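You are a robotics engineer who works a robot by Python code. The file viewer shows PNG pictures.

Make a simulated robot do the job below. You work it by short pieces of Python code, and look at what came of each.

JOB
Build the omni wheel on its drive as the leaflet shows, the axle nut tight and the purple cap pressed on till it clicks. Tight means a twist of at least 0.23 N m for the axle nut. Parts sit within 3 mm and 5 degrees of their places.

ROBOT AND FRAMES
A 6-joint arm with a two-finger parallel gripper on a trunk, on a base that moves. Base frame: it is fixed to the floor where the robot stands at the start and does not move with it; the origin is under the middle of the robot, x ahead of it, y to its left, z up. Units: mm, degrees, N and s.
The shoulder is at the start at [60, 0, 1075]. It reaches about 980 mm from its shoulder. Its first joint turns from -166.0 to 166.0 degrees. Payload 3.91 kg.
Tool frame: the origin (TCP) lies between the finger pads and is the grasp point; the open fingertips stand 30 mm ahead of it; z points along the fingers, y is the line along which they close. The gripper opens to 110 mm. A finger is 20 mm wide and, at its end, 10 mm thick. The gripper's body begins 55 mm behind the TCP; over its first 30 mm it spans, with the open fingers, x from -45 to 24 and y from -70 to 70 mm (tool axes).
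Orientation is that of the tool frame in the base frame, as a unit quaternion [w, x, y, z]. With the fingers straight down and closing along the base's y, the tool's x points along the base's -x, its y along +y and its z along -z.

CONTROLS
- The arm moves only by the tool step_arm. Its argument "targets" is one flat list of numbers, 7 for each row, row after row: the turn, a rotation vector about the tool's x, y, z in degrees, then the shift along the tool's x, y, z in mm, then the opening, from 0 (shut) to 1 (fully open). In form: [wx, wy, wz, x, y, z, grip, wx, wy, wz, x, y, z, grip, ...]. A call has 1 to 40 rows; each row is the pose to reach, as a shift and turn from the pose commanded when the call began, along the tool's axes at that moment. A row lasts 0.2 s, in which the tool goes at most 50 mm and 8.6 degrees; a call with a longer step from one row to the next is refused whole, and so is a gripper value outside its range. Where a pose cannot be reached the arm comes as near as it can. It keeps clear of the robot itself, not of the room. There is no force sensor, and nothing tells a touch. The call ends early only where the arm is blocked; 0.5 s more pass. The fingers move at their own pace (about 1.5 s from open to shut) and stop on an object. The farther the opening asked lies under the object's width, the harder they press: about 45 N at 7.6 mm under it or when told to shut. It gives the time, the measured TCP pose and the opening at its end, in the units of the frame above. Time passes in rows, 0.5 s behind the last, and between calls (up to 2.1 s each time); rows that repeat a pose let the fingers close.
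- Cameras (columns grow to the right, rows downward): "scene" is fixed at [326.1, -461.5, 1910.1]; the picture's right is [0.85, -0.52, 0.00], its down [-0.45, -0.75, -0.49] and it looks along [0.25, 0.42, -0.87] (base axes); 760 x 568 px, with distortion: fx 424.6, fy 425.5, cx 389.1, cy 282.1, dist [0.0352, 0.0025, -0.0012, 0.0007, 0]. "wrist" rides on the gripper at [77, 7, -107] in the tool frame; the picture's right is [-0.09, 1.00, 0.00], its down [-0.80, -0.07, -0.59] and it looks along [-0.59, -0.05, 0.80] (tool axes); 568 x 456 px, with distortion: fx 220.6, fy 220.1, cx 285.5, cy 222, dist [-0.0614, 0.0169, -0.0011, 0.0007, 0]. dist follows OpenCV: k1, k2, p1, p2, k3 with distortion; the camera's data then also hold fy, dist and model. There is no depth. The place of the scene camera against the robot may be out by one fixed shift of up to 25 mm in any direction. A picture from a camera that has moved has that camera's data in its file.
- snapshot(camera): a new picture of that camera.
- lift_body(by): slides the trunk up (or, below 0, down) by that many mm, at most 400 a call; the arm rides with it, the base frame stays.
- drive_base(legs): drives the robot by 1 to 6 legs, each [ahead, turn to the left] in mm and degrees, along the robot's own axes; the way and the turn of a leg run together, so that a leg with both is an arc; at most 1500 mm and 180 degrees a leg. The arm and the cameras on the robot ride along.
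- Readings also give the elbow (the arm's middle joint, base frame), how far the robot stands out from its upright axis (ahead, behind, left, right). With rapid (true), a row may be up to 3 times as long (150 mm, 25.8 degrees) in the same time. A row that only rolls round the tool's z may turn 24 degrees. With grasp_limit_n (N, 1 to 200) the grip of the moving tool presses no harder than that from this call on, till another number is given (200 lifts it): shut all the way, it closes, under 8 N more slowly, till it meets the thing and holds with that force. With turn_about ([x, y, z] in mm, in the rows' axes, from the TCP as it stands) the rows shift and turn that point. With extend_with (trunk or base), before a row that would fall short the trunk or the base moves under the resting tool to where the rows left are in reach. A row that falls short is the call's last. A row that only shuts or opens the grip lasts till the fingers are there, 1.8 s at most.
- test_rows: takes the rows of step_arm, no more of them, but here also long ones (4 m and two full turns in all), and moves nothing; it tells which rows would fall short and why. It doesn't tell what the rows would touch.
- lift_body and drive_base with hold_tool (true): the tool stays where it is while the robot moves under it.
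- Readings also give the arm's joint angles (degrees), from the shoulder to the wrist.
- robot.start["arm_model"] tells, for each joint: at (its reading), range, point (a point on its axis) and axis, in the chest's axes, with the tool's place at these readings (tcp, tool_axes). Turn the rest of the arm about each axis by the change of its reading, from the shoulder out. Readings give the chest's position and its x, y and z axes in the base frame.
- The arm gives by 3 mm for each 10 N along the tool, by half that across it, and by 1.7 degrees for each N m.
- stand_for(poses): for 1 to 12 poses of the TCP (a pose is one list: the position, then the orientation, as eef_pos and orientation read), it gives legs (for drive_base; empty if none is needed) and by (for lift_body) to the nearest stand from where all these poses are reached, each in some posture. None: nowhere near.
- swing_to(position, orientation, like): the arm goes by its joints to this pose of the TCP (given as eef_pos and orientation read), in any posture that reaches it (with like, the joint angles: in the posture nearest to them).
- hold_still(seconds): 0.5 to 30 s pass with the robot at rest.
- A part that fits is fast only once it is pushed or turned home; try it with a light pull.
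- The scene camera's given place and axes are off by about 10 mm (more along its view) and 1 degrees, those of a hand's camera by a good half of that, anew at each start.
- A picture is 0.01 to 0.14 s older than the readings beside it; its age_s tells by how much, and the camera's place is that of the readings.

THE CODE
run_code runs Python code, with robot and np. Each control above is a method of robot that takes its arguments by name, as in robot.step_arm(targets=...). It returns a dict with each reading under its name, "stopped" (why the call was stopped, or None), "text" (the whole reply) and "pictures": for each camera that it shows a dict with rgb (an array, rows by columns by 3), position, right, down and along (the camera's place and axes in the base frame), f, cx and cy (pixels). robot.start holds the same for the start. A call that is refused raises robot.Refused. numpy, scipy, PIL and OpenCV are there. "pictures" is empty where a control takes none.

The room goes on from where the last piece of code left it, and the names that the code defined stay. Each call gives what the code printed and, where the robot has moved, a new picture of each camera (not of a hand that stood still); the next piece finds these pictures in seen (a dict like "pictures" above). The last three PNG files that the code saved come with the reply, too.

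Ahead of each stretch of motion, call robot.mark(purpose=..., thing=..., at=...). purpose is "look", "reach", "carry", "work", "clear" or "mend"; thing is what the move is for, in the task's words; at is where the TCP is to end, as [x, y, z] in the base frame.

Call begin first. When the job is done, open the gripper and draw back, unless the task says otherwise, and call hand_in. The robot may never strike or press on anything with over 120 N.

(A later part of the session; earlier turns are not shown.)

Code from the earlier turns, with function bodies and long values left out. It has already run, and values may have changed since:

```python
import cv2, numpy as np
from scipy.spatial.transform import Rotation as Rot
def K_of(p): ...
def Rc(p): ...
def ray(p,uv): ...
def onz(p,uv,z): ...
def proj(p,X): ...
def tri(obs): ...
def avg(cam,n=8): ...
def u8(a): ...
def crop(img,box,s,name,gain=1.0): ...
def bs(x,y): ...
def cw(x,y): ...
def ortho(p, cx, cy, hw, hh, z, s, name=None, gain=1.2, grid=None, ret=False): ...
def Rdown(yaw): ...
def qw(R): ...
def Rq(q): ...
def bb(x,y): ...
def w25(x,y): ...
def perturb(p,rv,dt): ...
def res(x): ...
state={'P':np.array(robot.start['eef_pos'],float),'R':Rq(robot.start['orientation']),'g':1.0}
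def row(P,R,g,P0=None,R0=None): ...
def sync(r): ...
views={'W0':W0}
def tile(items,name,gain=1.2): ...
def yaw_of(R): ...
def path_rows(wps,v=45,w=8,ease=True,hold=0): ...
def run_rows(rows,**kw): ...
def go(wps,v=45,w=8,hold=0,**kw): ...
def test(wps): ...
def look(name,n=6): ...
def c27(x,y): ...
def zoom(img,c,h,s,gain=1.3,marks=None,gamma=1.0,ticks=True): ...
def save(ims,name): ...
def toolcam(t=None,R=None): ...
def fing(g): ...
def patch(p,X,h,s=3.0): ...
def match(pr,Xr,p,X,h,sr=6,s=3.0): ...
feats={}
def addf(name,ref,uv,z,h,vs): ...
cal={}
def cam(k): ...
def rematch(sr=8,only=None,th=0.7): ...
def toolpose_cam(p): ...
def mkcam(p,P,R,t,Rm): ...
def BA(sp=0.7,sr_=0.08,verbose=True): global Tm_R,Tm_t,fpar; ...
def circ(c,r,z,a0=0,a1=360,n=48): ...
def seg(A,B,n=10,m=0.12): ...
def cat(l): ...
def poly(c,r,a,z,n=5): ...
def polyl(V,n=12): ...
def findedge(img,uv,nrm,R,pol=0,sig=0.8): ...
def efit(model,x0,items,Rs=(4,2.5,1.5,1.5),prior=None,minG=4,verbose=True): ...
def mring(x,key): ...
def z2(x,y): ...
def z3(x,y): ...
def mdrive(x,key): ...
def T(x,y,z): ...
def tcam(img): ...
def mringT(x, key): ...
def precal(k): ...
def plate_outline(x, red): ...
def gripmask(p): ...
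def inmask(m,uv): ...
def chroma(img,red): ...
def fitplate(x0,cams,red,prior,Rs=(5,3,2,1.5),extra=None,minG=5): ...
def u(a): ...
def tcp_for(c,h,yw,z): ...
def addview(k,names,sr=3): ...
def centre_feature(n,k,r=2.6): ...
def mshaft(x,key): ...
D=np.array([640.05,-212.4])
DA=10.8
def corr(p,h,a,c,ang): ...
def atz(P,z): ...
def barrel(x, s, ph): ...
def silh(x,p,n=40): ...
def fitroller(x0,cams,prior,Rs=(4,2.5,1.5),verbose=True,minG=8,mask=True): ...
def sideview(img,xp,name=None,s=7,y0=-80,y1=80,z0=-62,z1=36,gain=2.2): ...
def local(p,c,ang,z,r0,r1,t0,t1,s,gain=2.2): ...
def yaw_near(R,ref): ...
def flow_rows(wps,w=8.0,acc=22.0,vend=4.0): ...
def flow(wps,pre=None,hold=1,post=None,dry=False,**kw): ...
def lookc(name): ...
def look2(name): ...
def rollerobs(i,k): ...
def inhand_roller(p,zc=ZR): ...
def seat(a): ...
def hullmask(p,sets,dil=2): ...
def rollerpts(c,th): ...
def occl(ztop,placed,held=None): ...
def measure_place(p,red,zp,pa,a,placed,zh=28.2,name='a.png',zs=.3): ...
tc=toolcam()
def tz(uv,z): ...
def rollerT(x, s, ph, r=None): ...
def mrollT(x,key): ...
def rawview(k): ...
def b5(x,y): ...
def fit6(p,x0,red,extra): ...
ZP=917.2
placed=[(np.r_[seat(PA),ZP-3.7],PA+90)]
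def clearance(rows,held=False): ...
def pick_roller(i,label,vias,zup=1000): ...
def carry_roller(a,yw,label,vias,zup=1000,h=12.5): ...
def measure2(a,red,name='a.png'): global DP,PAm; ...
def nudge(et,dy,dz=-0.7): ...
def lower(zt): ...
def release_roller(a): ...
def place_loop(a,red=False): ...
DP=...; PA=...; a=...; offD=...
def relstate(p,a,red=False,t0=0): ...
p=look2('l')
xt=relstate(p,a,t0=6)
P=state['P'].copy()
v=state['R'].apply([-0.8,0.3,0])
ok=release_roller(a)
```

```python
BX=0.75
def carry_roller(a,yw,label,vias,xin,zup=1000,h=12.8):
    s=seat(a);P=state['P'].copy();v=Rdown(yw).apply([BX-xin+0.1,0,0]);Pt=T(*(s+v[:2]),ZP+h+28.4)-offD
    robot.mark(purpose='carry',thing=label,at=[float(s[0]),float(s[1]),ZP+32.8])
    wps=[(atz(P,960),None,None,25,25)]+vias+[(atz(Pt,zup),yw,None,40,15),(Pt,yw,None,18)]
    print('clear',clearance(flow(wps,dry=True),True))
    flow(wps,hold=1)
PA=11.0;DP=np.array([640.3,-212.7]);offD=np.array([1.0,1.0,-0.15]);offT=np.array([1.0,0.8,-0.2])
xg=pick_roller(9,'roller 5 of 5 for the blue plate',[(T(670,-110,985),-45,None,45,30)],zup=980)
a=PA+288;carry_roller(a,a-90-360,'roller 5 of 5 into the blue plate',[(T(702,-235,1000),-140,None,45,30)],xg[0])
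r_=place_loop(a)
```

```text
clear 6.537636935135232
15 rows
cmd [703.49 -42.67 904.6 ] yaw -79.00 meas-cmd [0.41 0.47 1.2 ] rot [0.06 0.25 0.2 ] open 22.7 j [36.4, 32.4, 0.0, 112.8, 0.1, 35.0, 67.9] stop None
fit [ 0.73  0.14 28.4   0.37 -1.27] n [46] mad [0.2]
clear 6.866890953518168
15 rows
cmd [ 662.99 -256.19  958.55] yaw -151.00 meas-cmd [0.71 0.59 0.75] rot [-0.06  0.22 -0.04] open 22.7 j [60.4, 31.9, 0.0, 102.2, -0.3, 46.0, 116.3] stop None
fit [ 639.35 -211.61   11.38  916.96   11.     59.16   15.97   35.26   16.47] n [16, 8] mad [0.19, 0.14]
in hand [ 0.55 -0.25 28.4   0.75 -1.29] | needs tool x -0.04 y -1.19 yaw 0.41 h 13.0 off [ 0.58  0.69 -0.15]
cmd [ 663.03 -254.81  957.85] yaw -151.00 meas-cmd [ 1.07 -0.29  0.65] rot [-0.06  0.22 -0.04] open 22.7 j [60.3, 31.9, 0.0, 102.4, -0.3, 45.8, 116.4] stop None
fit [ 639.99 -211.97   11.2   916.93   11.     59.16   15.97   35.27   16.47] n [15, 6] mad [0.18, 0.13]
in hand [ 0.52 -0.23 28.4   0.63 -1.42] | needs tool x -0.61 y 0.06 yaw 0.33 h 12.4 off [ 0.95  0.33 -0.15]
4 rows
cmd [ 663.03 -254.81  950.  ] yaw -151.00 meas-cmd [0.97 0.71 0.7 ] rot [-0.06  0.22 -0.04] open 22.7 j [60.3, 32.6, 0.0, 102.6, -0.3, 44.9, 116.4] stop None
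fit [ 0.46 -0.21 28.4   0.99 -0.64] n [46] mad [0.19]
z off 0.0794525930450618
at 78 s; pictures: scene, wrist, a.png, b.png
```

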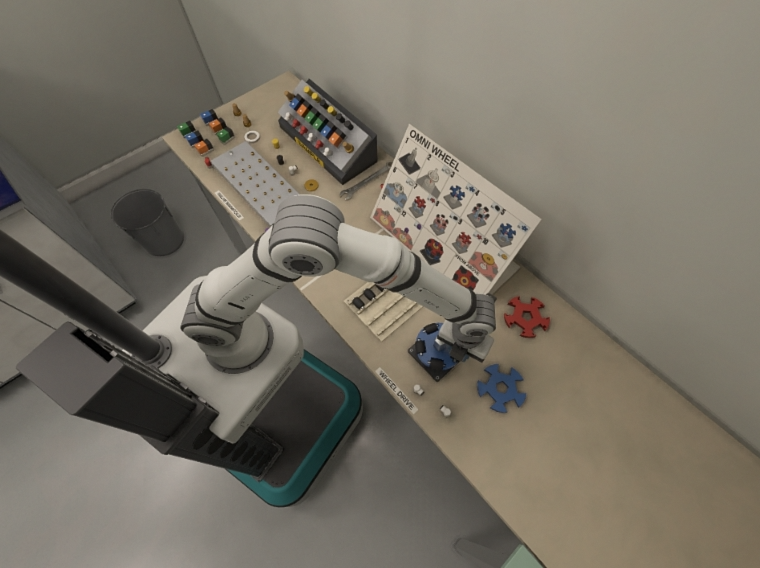

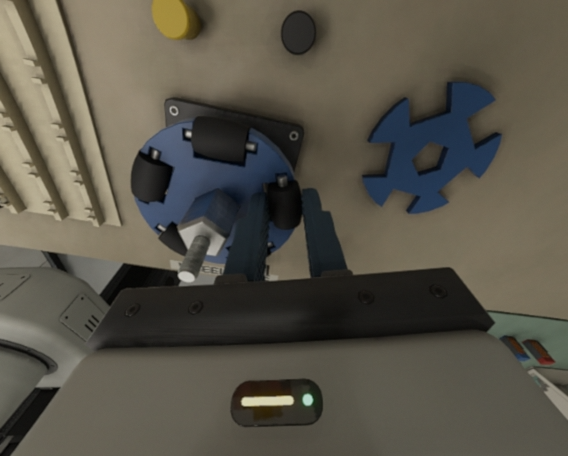

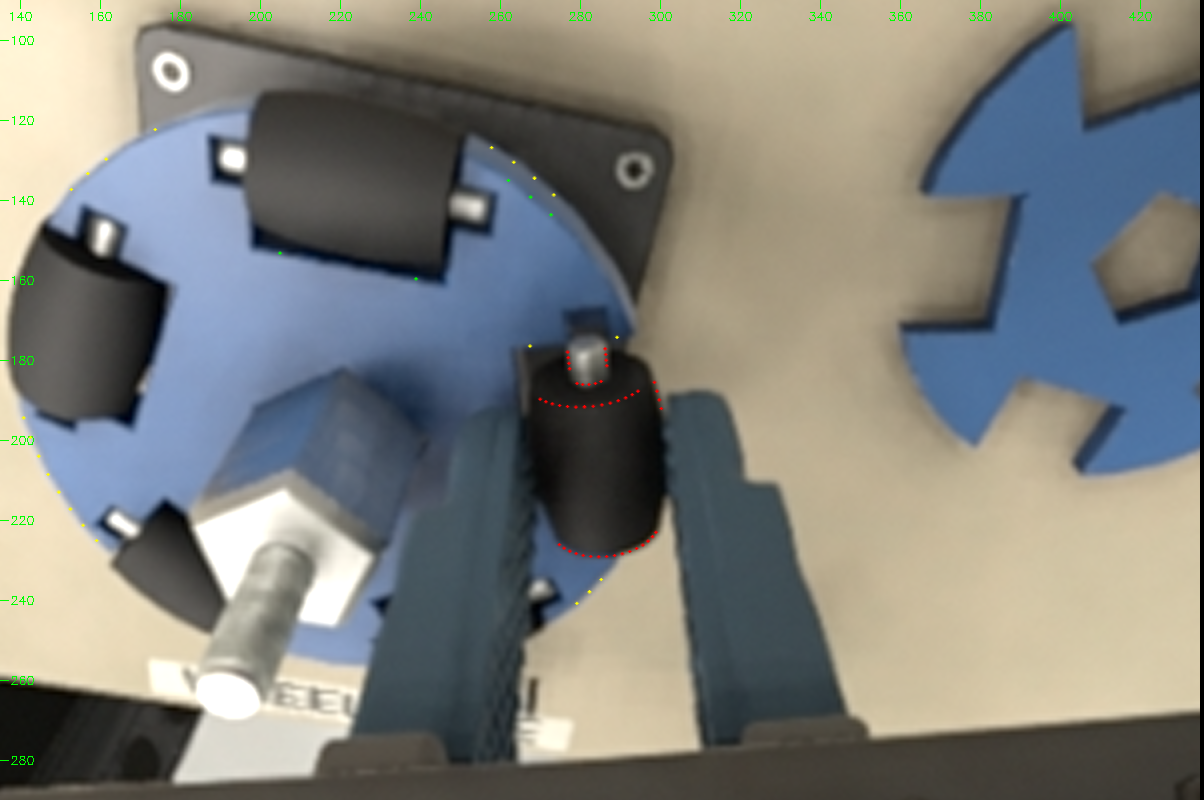

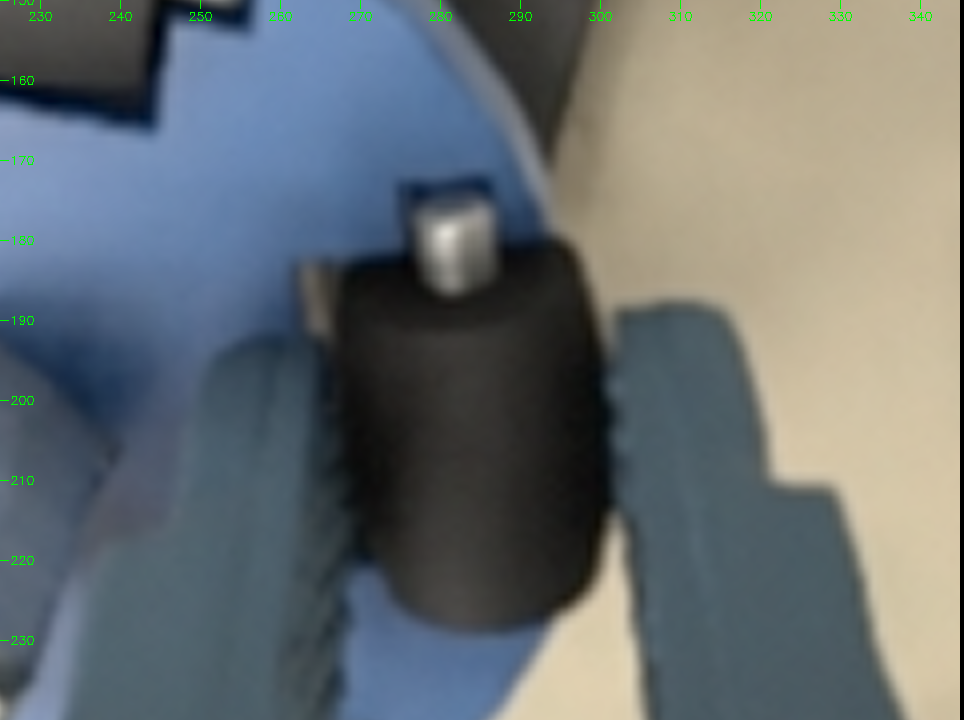

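```python
ok=release_roller(a);print(ok)
views['R5']=rawview('s');cal['R5']=cal['s']
p=addview('R5',['s3','s4','blk','yel2','trc'],4)
xc=fitplate([722,-368,44,866,7,59.16,15.97,35.27,16.47],[cal[k] for k in ('R5','WC','WD','W9','W8')],False,[20,20,20,10,5,.5,.5,.5,.5],Rs=(8,5,3,2,1.5))
save([zoom(cal[k]['rgb'],proj(cal[k],[xc[0],xc[1],xc[3]]),80,4.5,1.6,fitplate.pts(i)) for i,k in ((0,'R5'),(2,'WD'))],'b.png')
```

```text
cmd [ 663.03 -254.81  950.  ] yaw -151.00 meas-cmd [0.07 0.51 0.  ] rot [-0.06  0.22  0.07] open 28.2 j [60.3, 32.6, 0.0, 102.8, -0.3, 44.8, 116.4] stop None
fit [-1.11 -0.05 36.2   0.91  0.96] n [47] mad [0.27]
True
no match blk R5 0.69
R5 tool [ 663.33 -254.43  949.87] yaw -150.99 off [ 0.3   0.38 -0.13] n ['s3', 's4', 'trc', 'yel2']
fit [ 725.47 -367.55   43.69  866.26    6.75   58.83   15.83   35.04   16.32] n [129, 57, 148, 66, 144, 67, 131, 66, 143, 66] mad [0.13, 0.18, 0.09, 0.17, 0.16, 0.19, 0.12, 0.18, 0.16, 0.31]
at 79 s; pictures: scene, wrist, c.png, b.png
```

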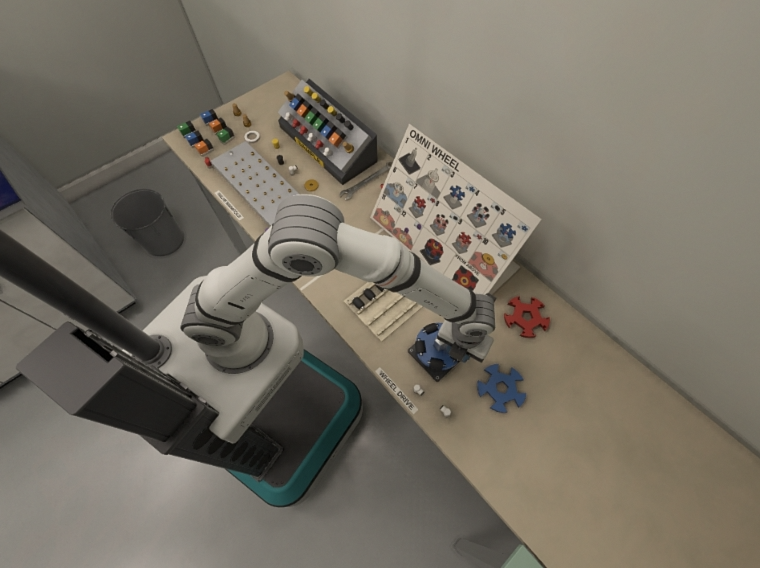

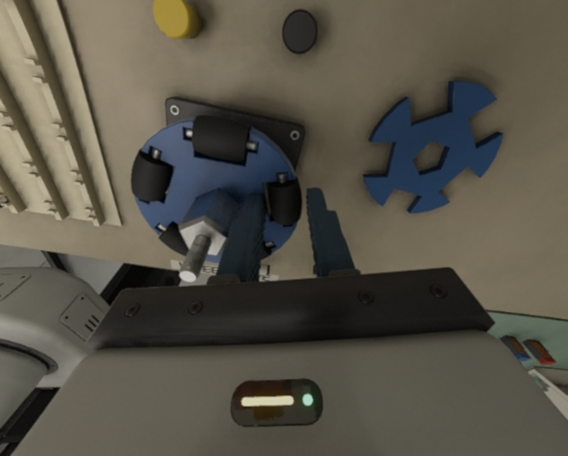

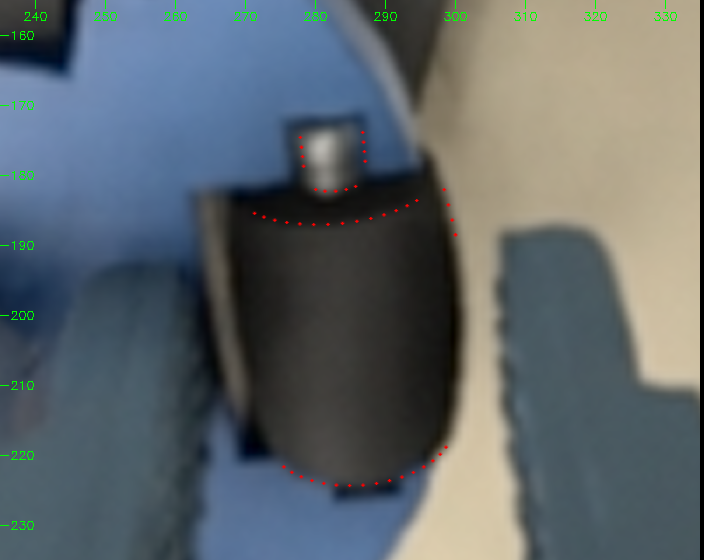

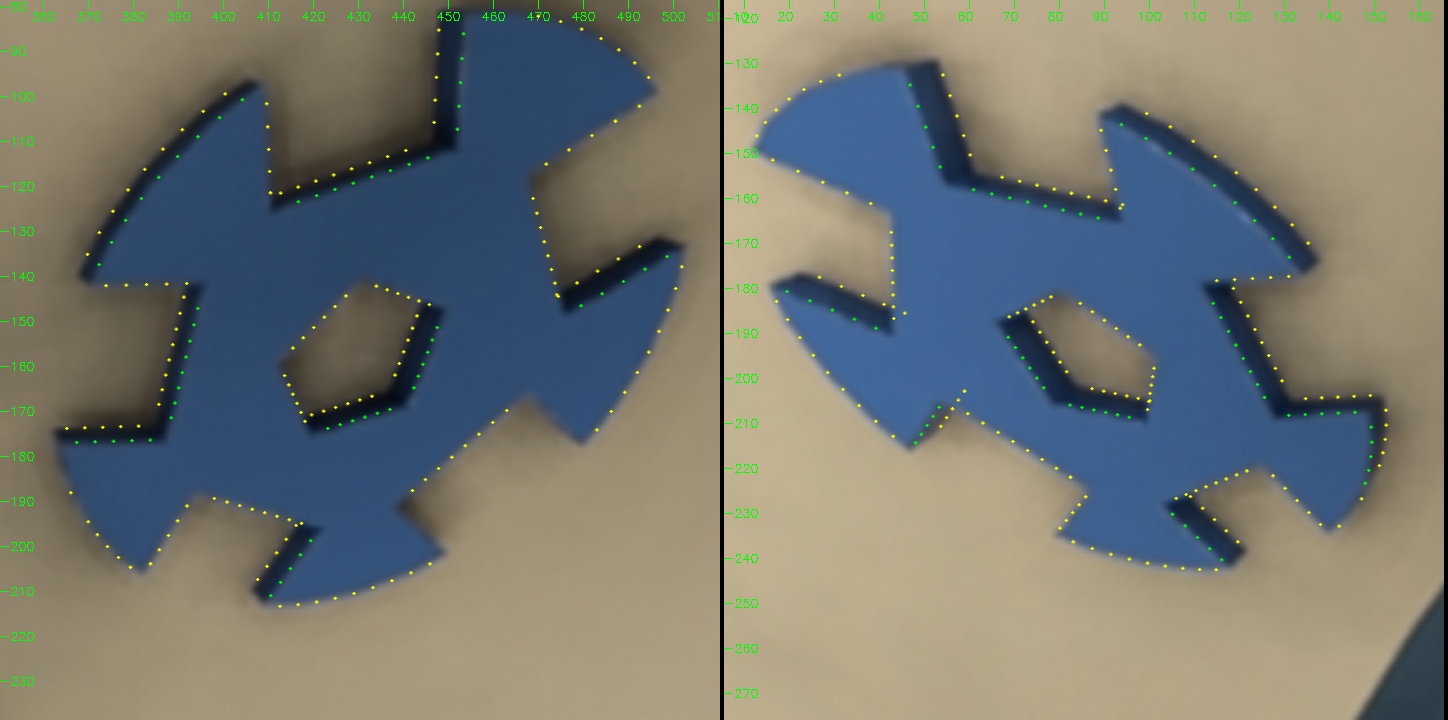

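```python
PSH=np.array([10.6,58.9,15.88,35.1,16.38]);CSH=np.array([6.8,58.9,15.88,35.1,16.38]);ZP=917.9
p=cal['R5']
xs5=fitplate(np.r_[DP,PA,ZP,PSH],[p],False,[5,5,5,2,.1,.03,.03,.03,.03],Rs=(3,2,1.5),extra=occl(ZP,placed),minG=4)
off=np.array([0.9,0.4,-0.15])
yc=xc[2]+288-90-360; gc=xc[:2]-u(yc+90)*(58.9-35.1)/2
robot.mark(purpose='reach',thing='blue cover plate',at=[float(gc[0]),float(gc[1]),893.3])
P=state['P'].copy()
wps=[(atz(P,975),None,0.28,25,12),(T(680,-300,980),-140,0.5,40,25),(T(*gc,955)-off,yc,0.95,35,12),(T(*gc,925)-off,yc,0.95,18)]
print(clearance(flow(wps,dry=True)))
flow(wps,hold=1)
p=look2('C1')
xc2=fitplate(np.r_[xc[:4],CSH],[p],False,[20,20,20,.3,.1,.03,.03,.03,.03]);print(p['tool'][0]-state['P'])
save(zoom(p['rgb'],(285,185),(150,100),4.5,1.6,fitplate.pts(0)),'b.png')
```

```text
fit [ 639.73 -212.15   11.36  917.97   10.6    58.9    15.88   35.1    16.38] n [20, 12] mad [0.19, 0.08]
7.341695907102057
8 rows
cmd [ 714.1  -362.31  925.15] yaw -118.31 meas-cmd [0.   0.51 0.85] rot [ 0.16 -0.04  0.16] open 104.6 j [65.6, 47.2, 0.0, 79.0, 0.2, 53.7, 77.9] stop None
fit [ 724.59 -366.5    43.69  865.86    6.84   58.9    15.86   35.09   16.38] n [110, 30] mad [0.15, 0.21]
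[ 0.12  0.99 -0.25]
at 81 s; pictures: scene, wrist, b.png
```

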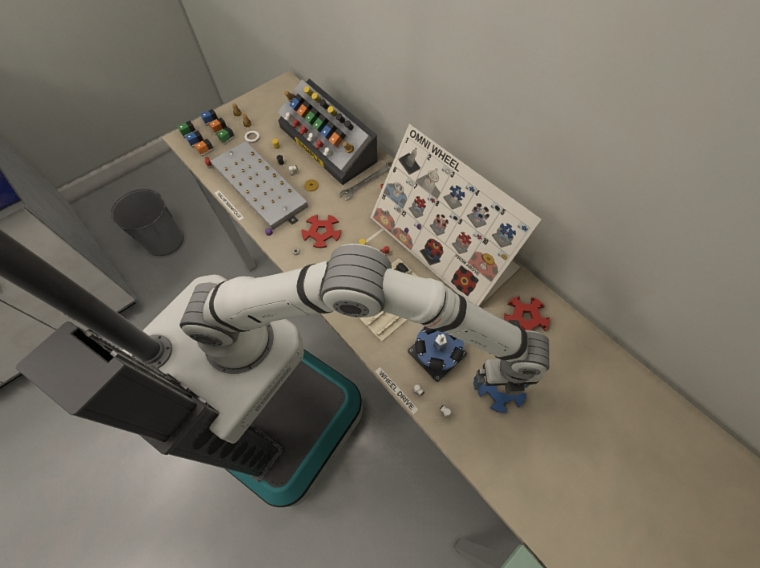

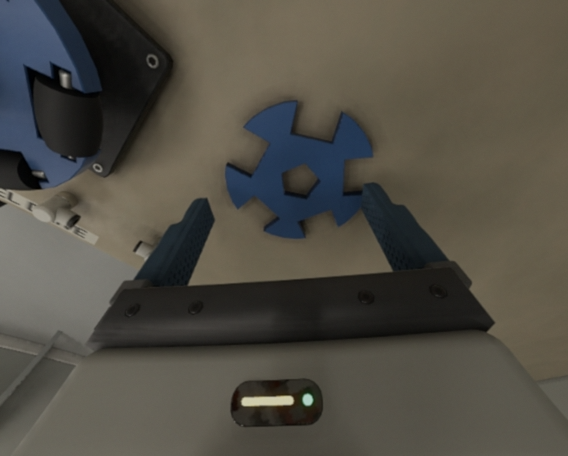

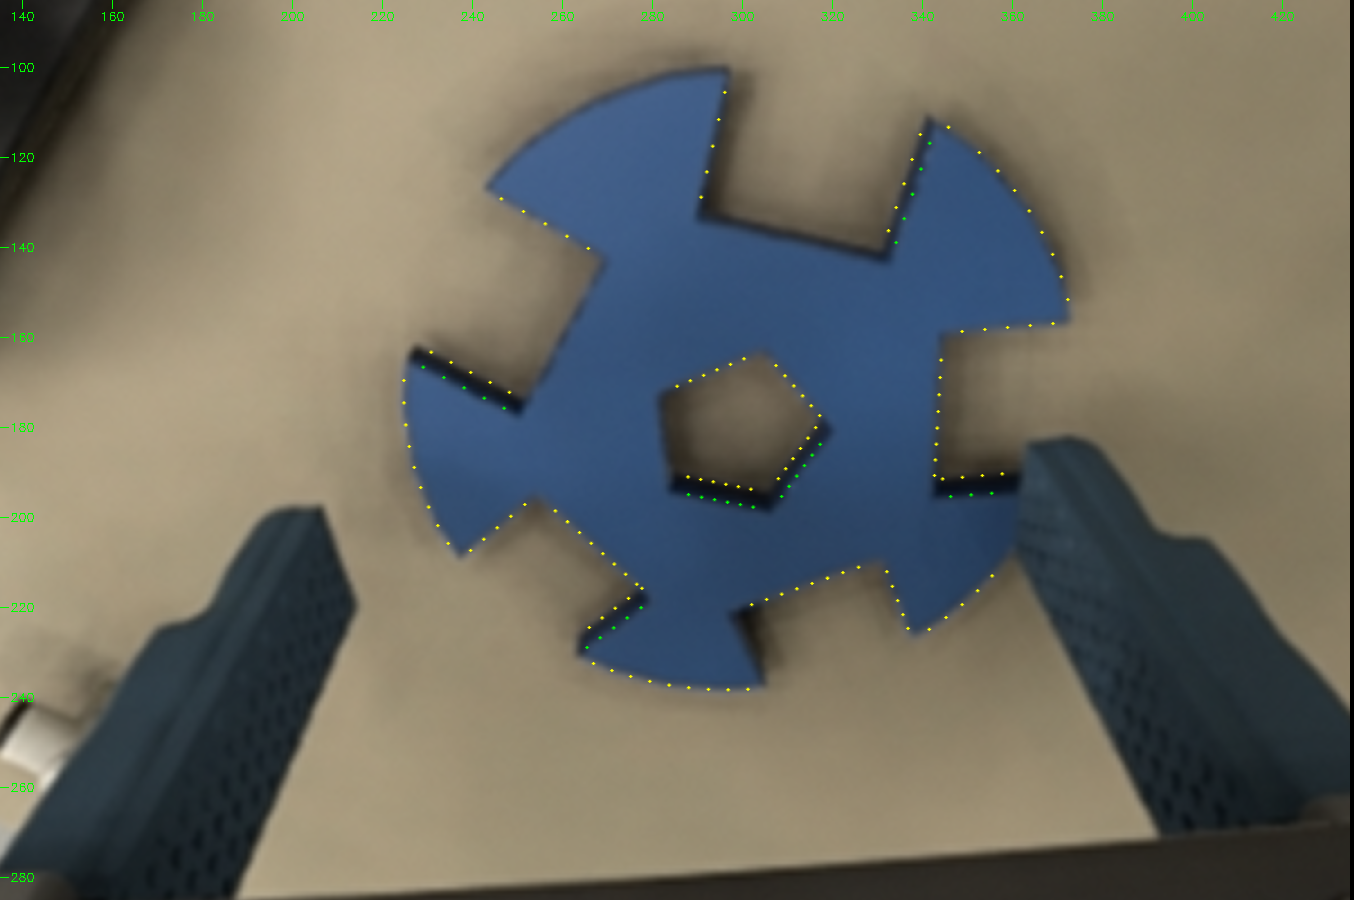

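```python
off=p['tool'][0]-state['P'];off[2]=-0.15
gc=xc2[:2]-u(yc+90)*(58.9-35.1)/2;Pg=T(*gc,893.0)-off
flow([(Pg,yc,None,12)],hold=0,post=[0.0],grasp_limit_n=45)
def inhand_plate(name,x0,SH,red):
    p=look2(name);P,R=p['tool']
    x=fitplate(np.r_[x0[:4],SH],[p],red,[20,20,20,2,.1,.03,.03,.03,.03],Rs=(4,2.5,1.5))
    h=R.inv().apply(T(x[0],x[1],x[3])-P);a=x[2]-yaw_of(R);print('in hand',h,a)
    save(zoom(p['rgb'],(285,190),(120,90),4,1.6,fitplate.pts(0)),'b.png')
    return h,a
hb,ab=inhand_plate('C2',xc2,CSH,False)
```

```text
4 rows
cmd [ 713.99 -361.85  893.15] yaw -118.31 meas-cmd [ 1.41 -0.25 -0.25] rot [ 0.06 -0.1   0.16] open 93.2 j [65.6, 49.8, 0.0, 79.7, 0.1, 50.5, 78.0] stop None
fit [ 725.08 -366.61   43.82  866.04    6.81   58.91   15.87   35.02   16.38] n [97, 40] mad [0.11, 0.17]
in hand [ 0.03 11.88 26.72] 161.97232599902196
at 83 s; pictures: scene, wrist, b.png
```

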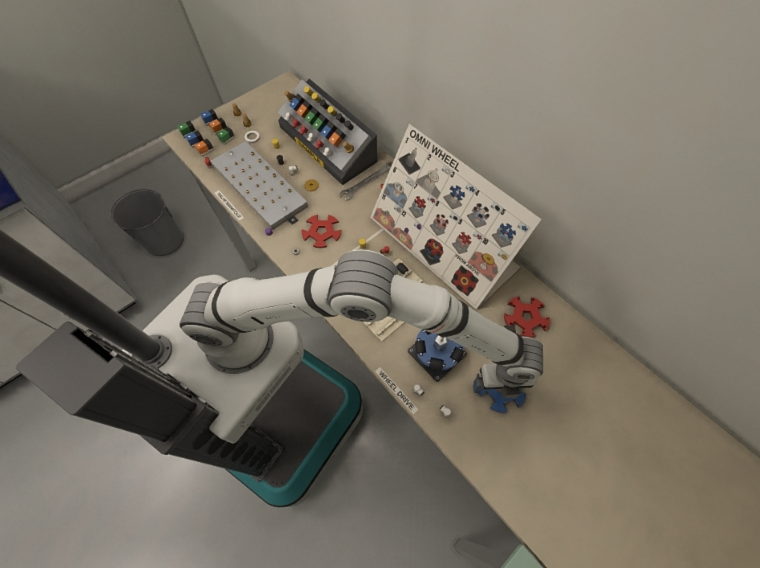

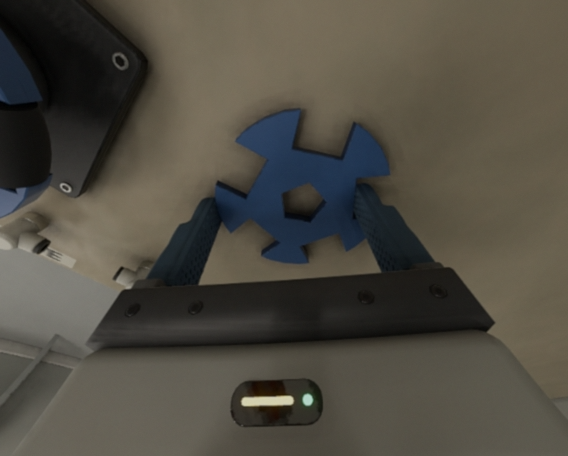

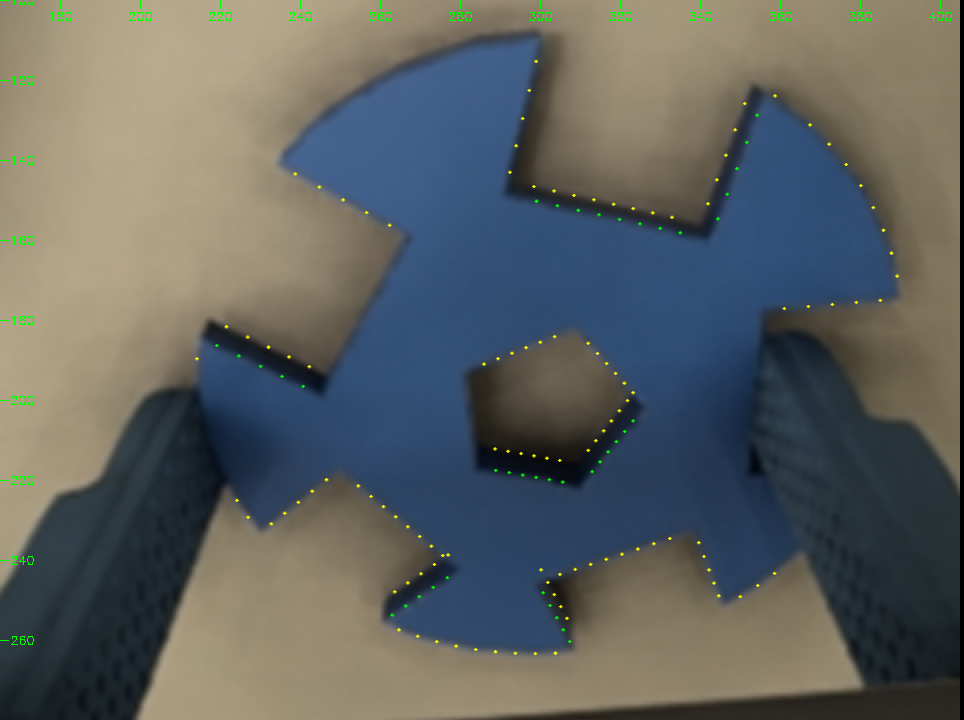

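```python
ab=ab-72;PA=11.36;yw=PA-ab;off=np.array([0.8,0.4,-0.15])
Pt=tcp_for(D,hb,yw,991)-off
robot.mark(purpose='carry',thing='blue cover plate onto the shaft',at=[float(Pt[0]),float(Pt[1]),957.5])
P=state['P'].copy()
flow([(atz(P,905),None,None,8),(atz(P,985),None,None,35,25),(T(690,-310,1026),yw-24,None,40,25),(atz(Pt,1026),yw,None,35,6),(Pt,yw,None,15)],hold=1)
p=lookc('C3')
save(zoom(p['rgb'],(284,180),(284,180),2.7,1.4,[(proj(p,np.array([f['X'] for f in feats.values()])),(255,0,0),2)]),'a.png')
```

```text
13 rows
cmd [ 627.61 -215.17  991.15] yaw -78.61 meas-cmd [1.59 0.37 1.15] rot [-0.02  0.16  0.06] open 93.2 j [58.8, 23.0, 0.0, 111.4, -0.1, 45.7, 45.2] stop None
at 86 s; pictures: scene, wrist, a.png
```

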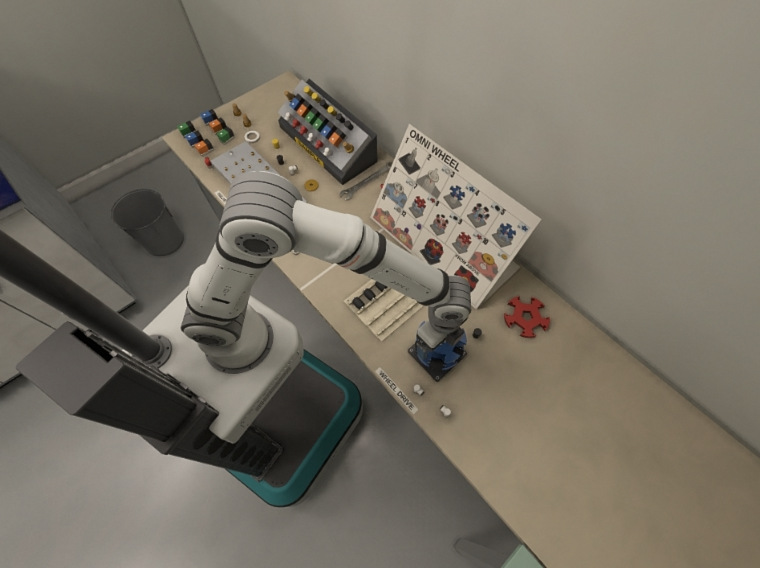

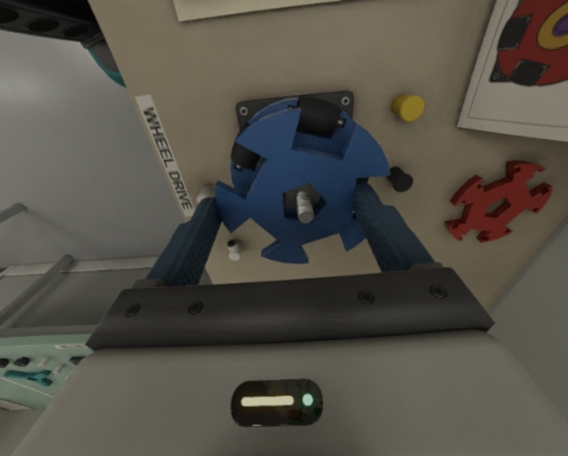

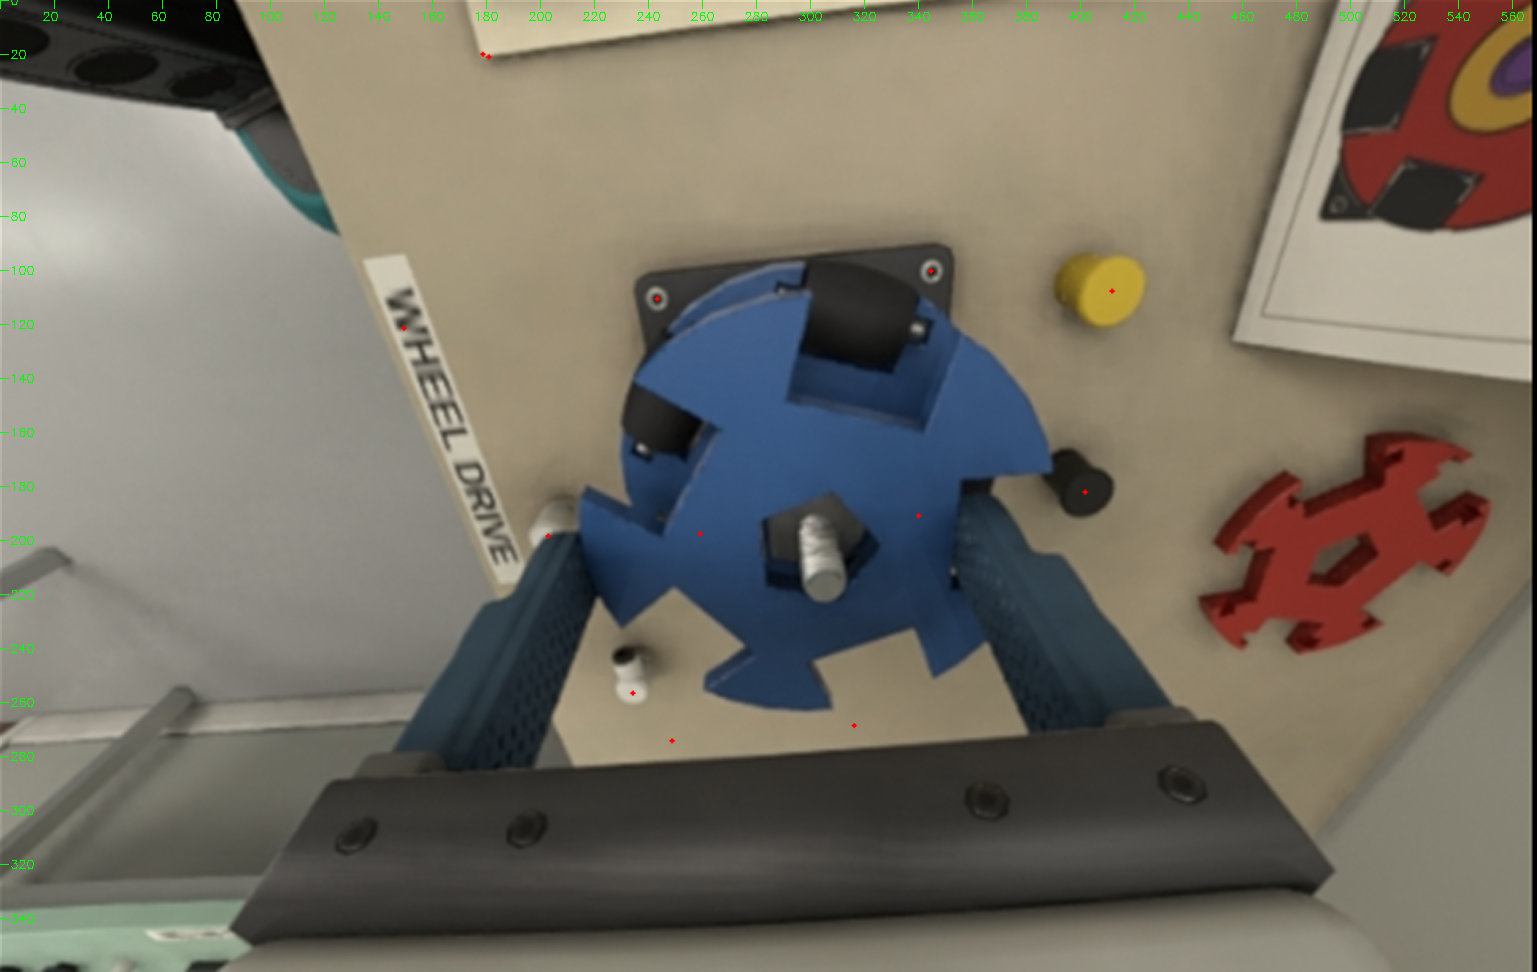

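```python
def fit6(p,x0,red,extra=None,SH=None,verbose=True):
    SH=PSH if SH is None else SH
    x0=np.array(x0,float);m=gripmask(p)
    xx=np.r_[0,0,0,0,SH];X0,T0=plate_outline(xx,red)
    Rz=Rot.from_euler('z',x0[2],degrees=True);N0=Rz.apply(np.c_[T0[:,1],-T0[:,0],0*T0[:,0]])[:,:2];W=Rz.apply(X0)[:,:2]+x0[:2]
    fc=((p['position'][:2]-W)*N0).sum(1)/abs(p['position'][2]-x0[3])
    def model(x,kind):
        X=X0.copy()
        if kind=='sil': X[:,2]=np.where(fc>0,-SH[0],0);ok=(fc<0.03)|(fc>0.25)
        else: ok=fc>0.25
        Rm=Rot.from_rotvec(np.radians([x[4],x[5],0]))*Rot.from_euler('z',x[2],degrees=True)
        X=Rm.apply(X)+[x[0],x[1],x[3]]
        ok=ok&inmask(m,proj(p,X))
        if extra: ok&=extra(X,p,kind)
        return X,-Rm.apply(T0),ok,0
    im=p['rgb']
    x=efit(model,x0,[('sil',p,im),('top',p,im)],Rs=(3,2,1.2),prior=[5,5,5,3,5,5],minG=5,verbose=verbose)
    fit6.pts=[(proj(p,m_[0][m_[2]]),c) for m_,c in ((model(x,'sil'),(255,255,0)),(model(x,'top'),(0,255,0)))]
    return x
p=addview('C3',['s2','s3','trc','yel2','blk','lab3','trc3','el1'])
P,R=p['tool'];hc=P+R.apply(hb);print('hole as gripped',hc,yaw_of(R)+ab)
stud=lambda X,p,kind: inmask(hullmask(p,[np.vstack([circ(D,5.5,954)[0],circ(D,5.5,981)[0]])]),proj(p,X))
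x6=fit6(p,np.r_[hc[:2],yaw_of(R)+ab,hc[2],0,0],False,stud,CSH)
xs_=efit(lambda x,key: circ(x,x[2],980.5,n=24),[640.1,-212.4,4.5],[(0,p,p['rgb'])],Rs=(1.5,1.2,1))
q=cal['C2'];P2,R2=q['tool'];h2=P2+R2.apply(hb);x6b=fit6(q,np.r_[h2[:2],yaw_of(R2)+ab,h2[2],0,0],False,None,CSH);print(h2)
x6=fit6(p,x6,False,stud,CSH)
save(zoom(p['rgb'],(300,185),(100,90),6,1.6,fit6.pts+[(proj(p,polyl(poly(D,14.1,DA,954.5))),(255,0,0))]),'b.png')
```

```text
C3 tool [ 627.52 -214.38  991.61] yaw -78.54 off [-0.09  0.8   0.46] n ['s2', 's3', 'el1', 'trc', 'yel2', 'blk', 'lab3', 'trc3']
hole as gripped [ 639.12 -211.98  964.87] 11.427865115829732
fit [ 639.13 -212.17   11.45  964.55    0.07    0.03] n [103, 30] mad [0.13, 0.24]
fit [ 640.34 -212.03    4.49] n [22] mad [0.15]
fit [ 724.94 -366.72  -28.16  865.82   -0.11   -0.13] n [112, 40] mad [0.11, 0.15]
[ 725.08 -366.61  866.04]
fit [ 639.13 -212.17   11.45  964.55    0.07    0.03] n [103, 30] mad [0.13, 0.24]
at 86 s; pictures: b.png
```

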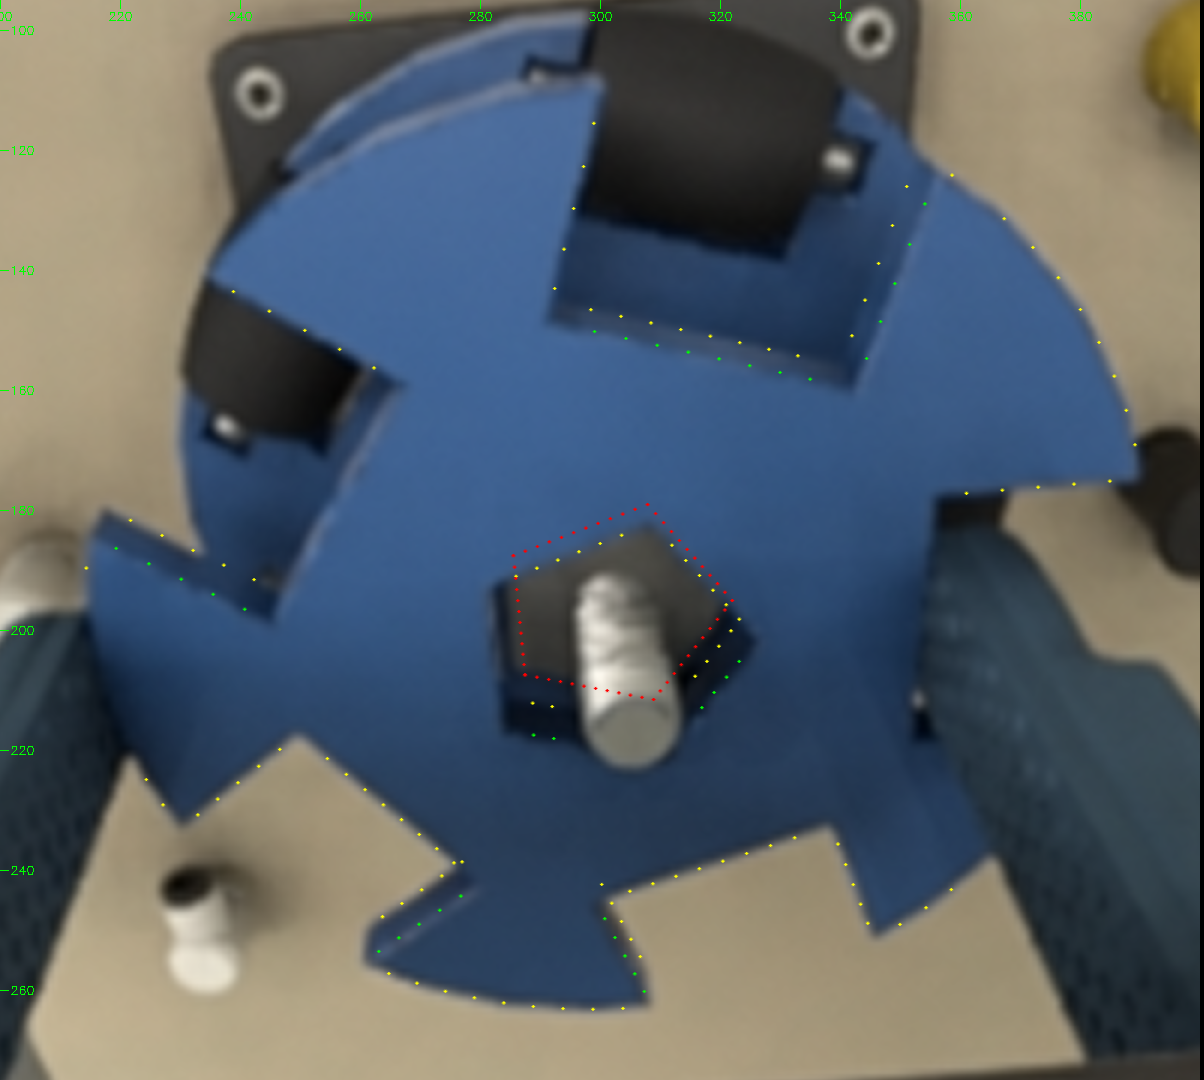

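```python
P=state['P'].copy()+[0.6,-0.15,0]
flow([(atz(P,989.5),None,None,3),(atz(P,981),None,None,3),(atz(P,960.5),None,None,8)],hold=0)
p=lookc('C4');p=addview('C4',['s2','s3','trc','yel2','blk','lab3','trc3','el1'])
P,R=p['tool'];hc=P+R.apply(hb);print('hole as gripped',hc,yaw_of(R)+ab)
x6=fit6(p,np.r_[hc[:2],yaw_of(R)+ab,hc[2],0,0],False,occl(930,[]),CSH)
save(zoom(p['rgb'],(300,185),(100,90),6,1.8,fit6.pts),'b.png')
```

```text
7 rows
cmd [ 628.21 -215.32  960.5 ] yaw -78.61 meas-cmd [1.49 0.42 0.9 ] rot [-0.02  0.16  0.06] open 93.2 j [58.8, 26.0, 0.0, 112.4, -0.1, 41.6, 45.3] stop None
C4 tool [ 629.11 -214.66  960.79] yaw -78.56 off [0.9  0.67 0.29] n ['s2', 's3', 'el1', 'trc', 'yel2', 'blk', 'lab3', 'trc3']
hole as gripped [ 640.66 -212.26  934.03] 11.408606669071531
fit [ 640.67 -212.49   11.41  933.75    0.02    0.2 ] n [72, 23] mad [0.19, 0.18]
at 87 s; pictures: scene, wrist, b.png
```

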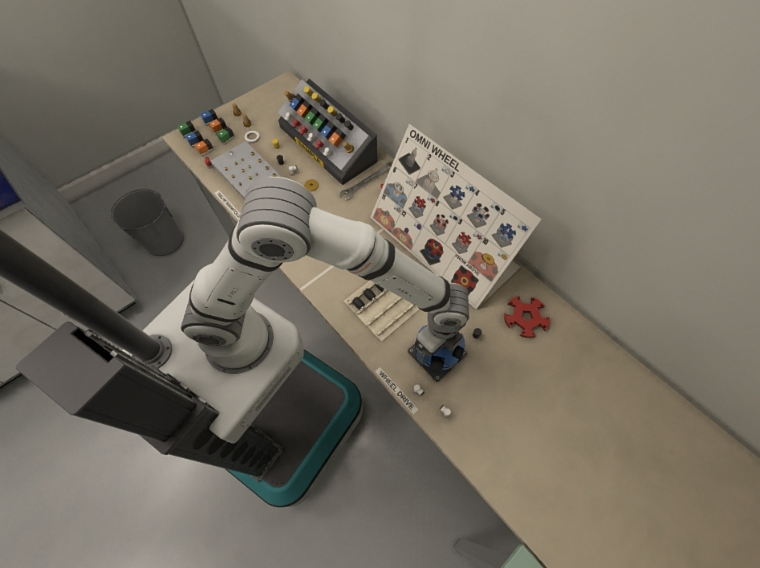

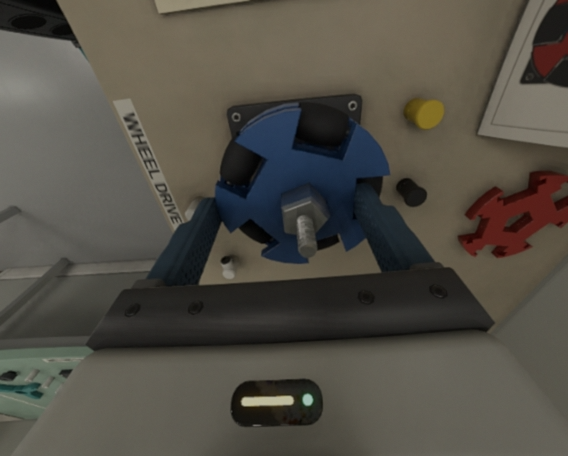

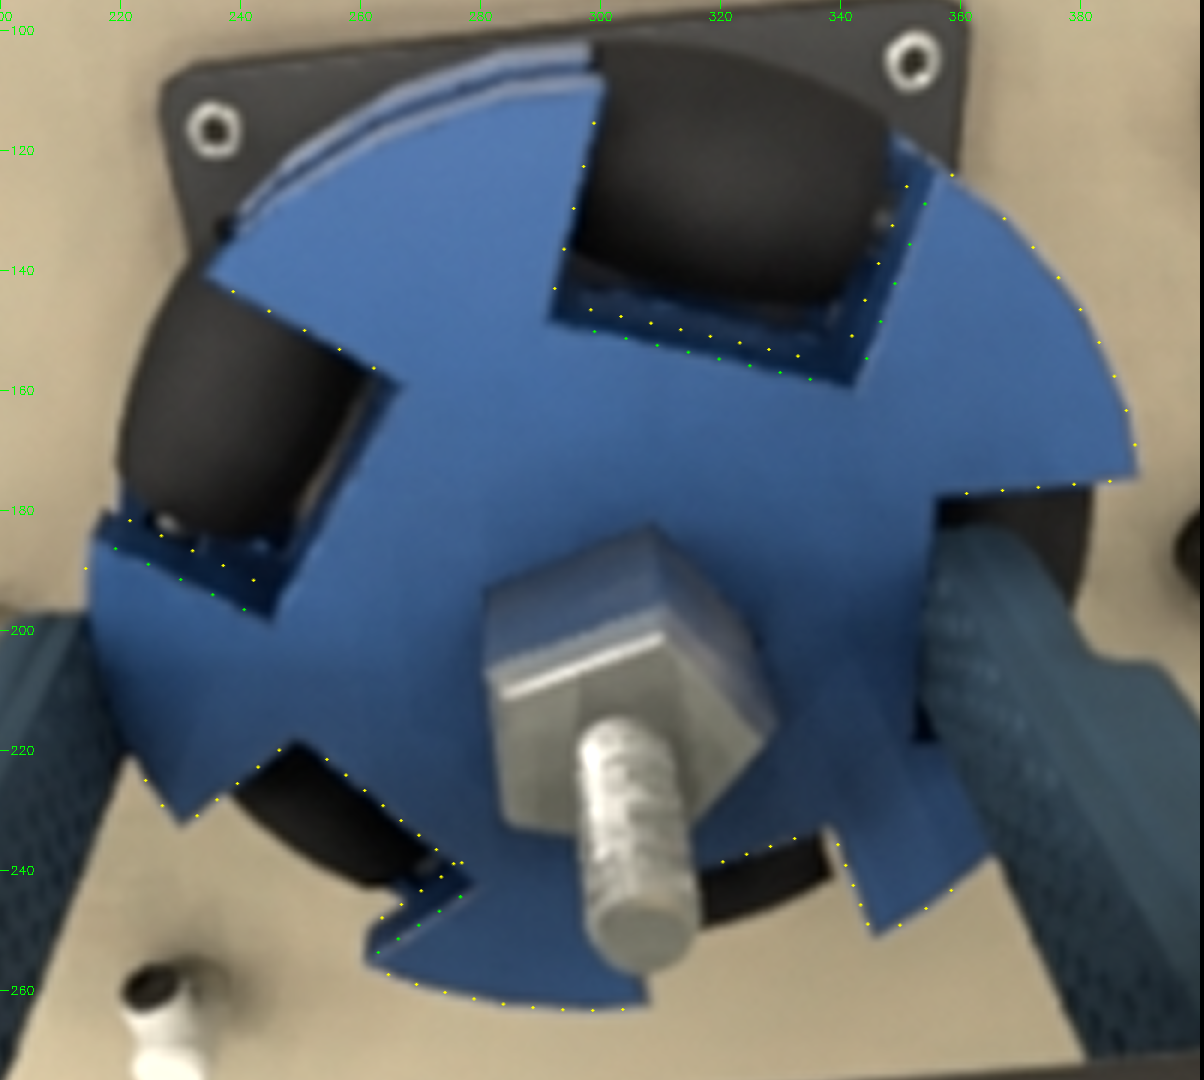

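```python
P=state['P'].copy()+[-0.8,0.2,0]
flow([(atz(P,959.7),None,None,1.2),(atz(P,956.2),None,None,2)],hold=0,post=[99/110])
p=lookc('C5');p=addview('C5',['s2','s3','trc','yel2','blk','lab3','trc3','el1'])
x6=fit6(p,np.r_[639.9,-212.2,11.4,924.8,0,0],False,occl(925,placed),CSH)
save(zoom(p['rgb'],(300,185),(100,90),6,1.8,fit6.pts),'b.png')
```

```text
4 rows
cmd [ 627.41 -215.12  956.2 ] yaw -78.61 meas-cmd [2.99 0.22 1.2 ] rot [ 0.02 -0.16  0.06] open 98.9 j [58.9, 26.3, 0.0, 112.7, 0.2, 40.9, 45.0] stop None
C5 tool [ 628.44 -214.78  957.38] yaw -78.58 off [1.03 0.34 1.18] n ['s2', 's3', 'el1', 'trc', 'yel2', 'blk', 'lab3', 'trc3']
fit [ 639.99 -212.61   11.18  925.83    0.1    -0.04] n [34, 16] mad [0.14, 0.1]
at 89 s; pictures: scene, wrist, b.png
```

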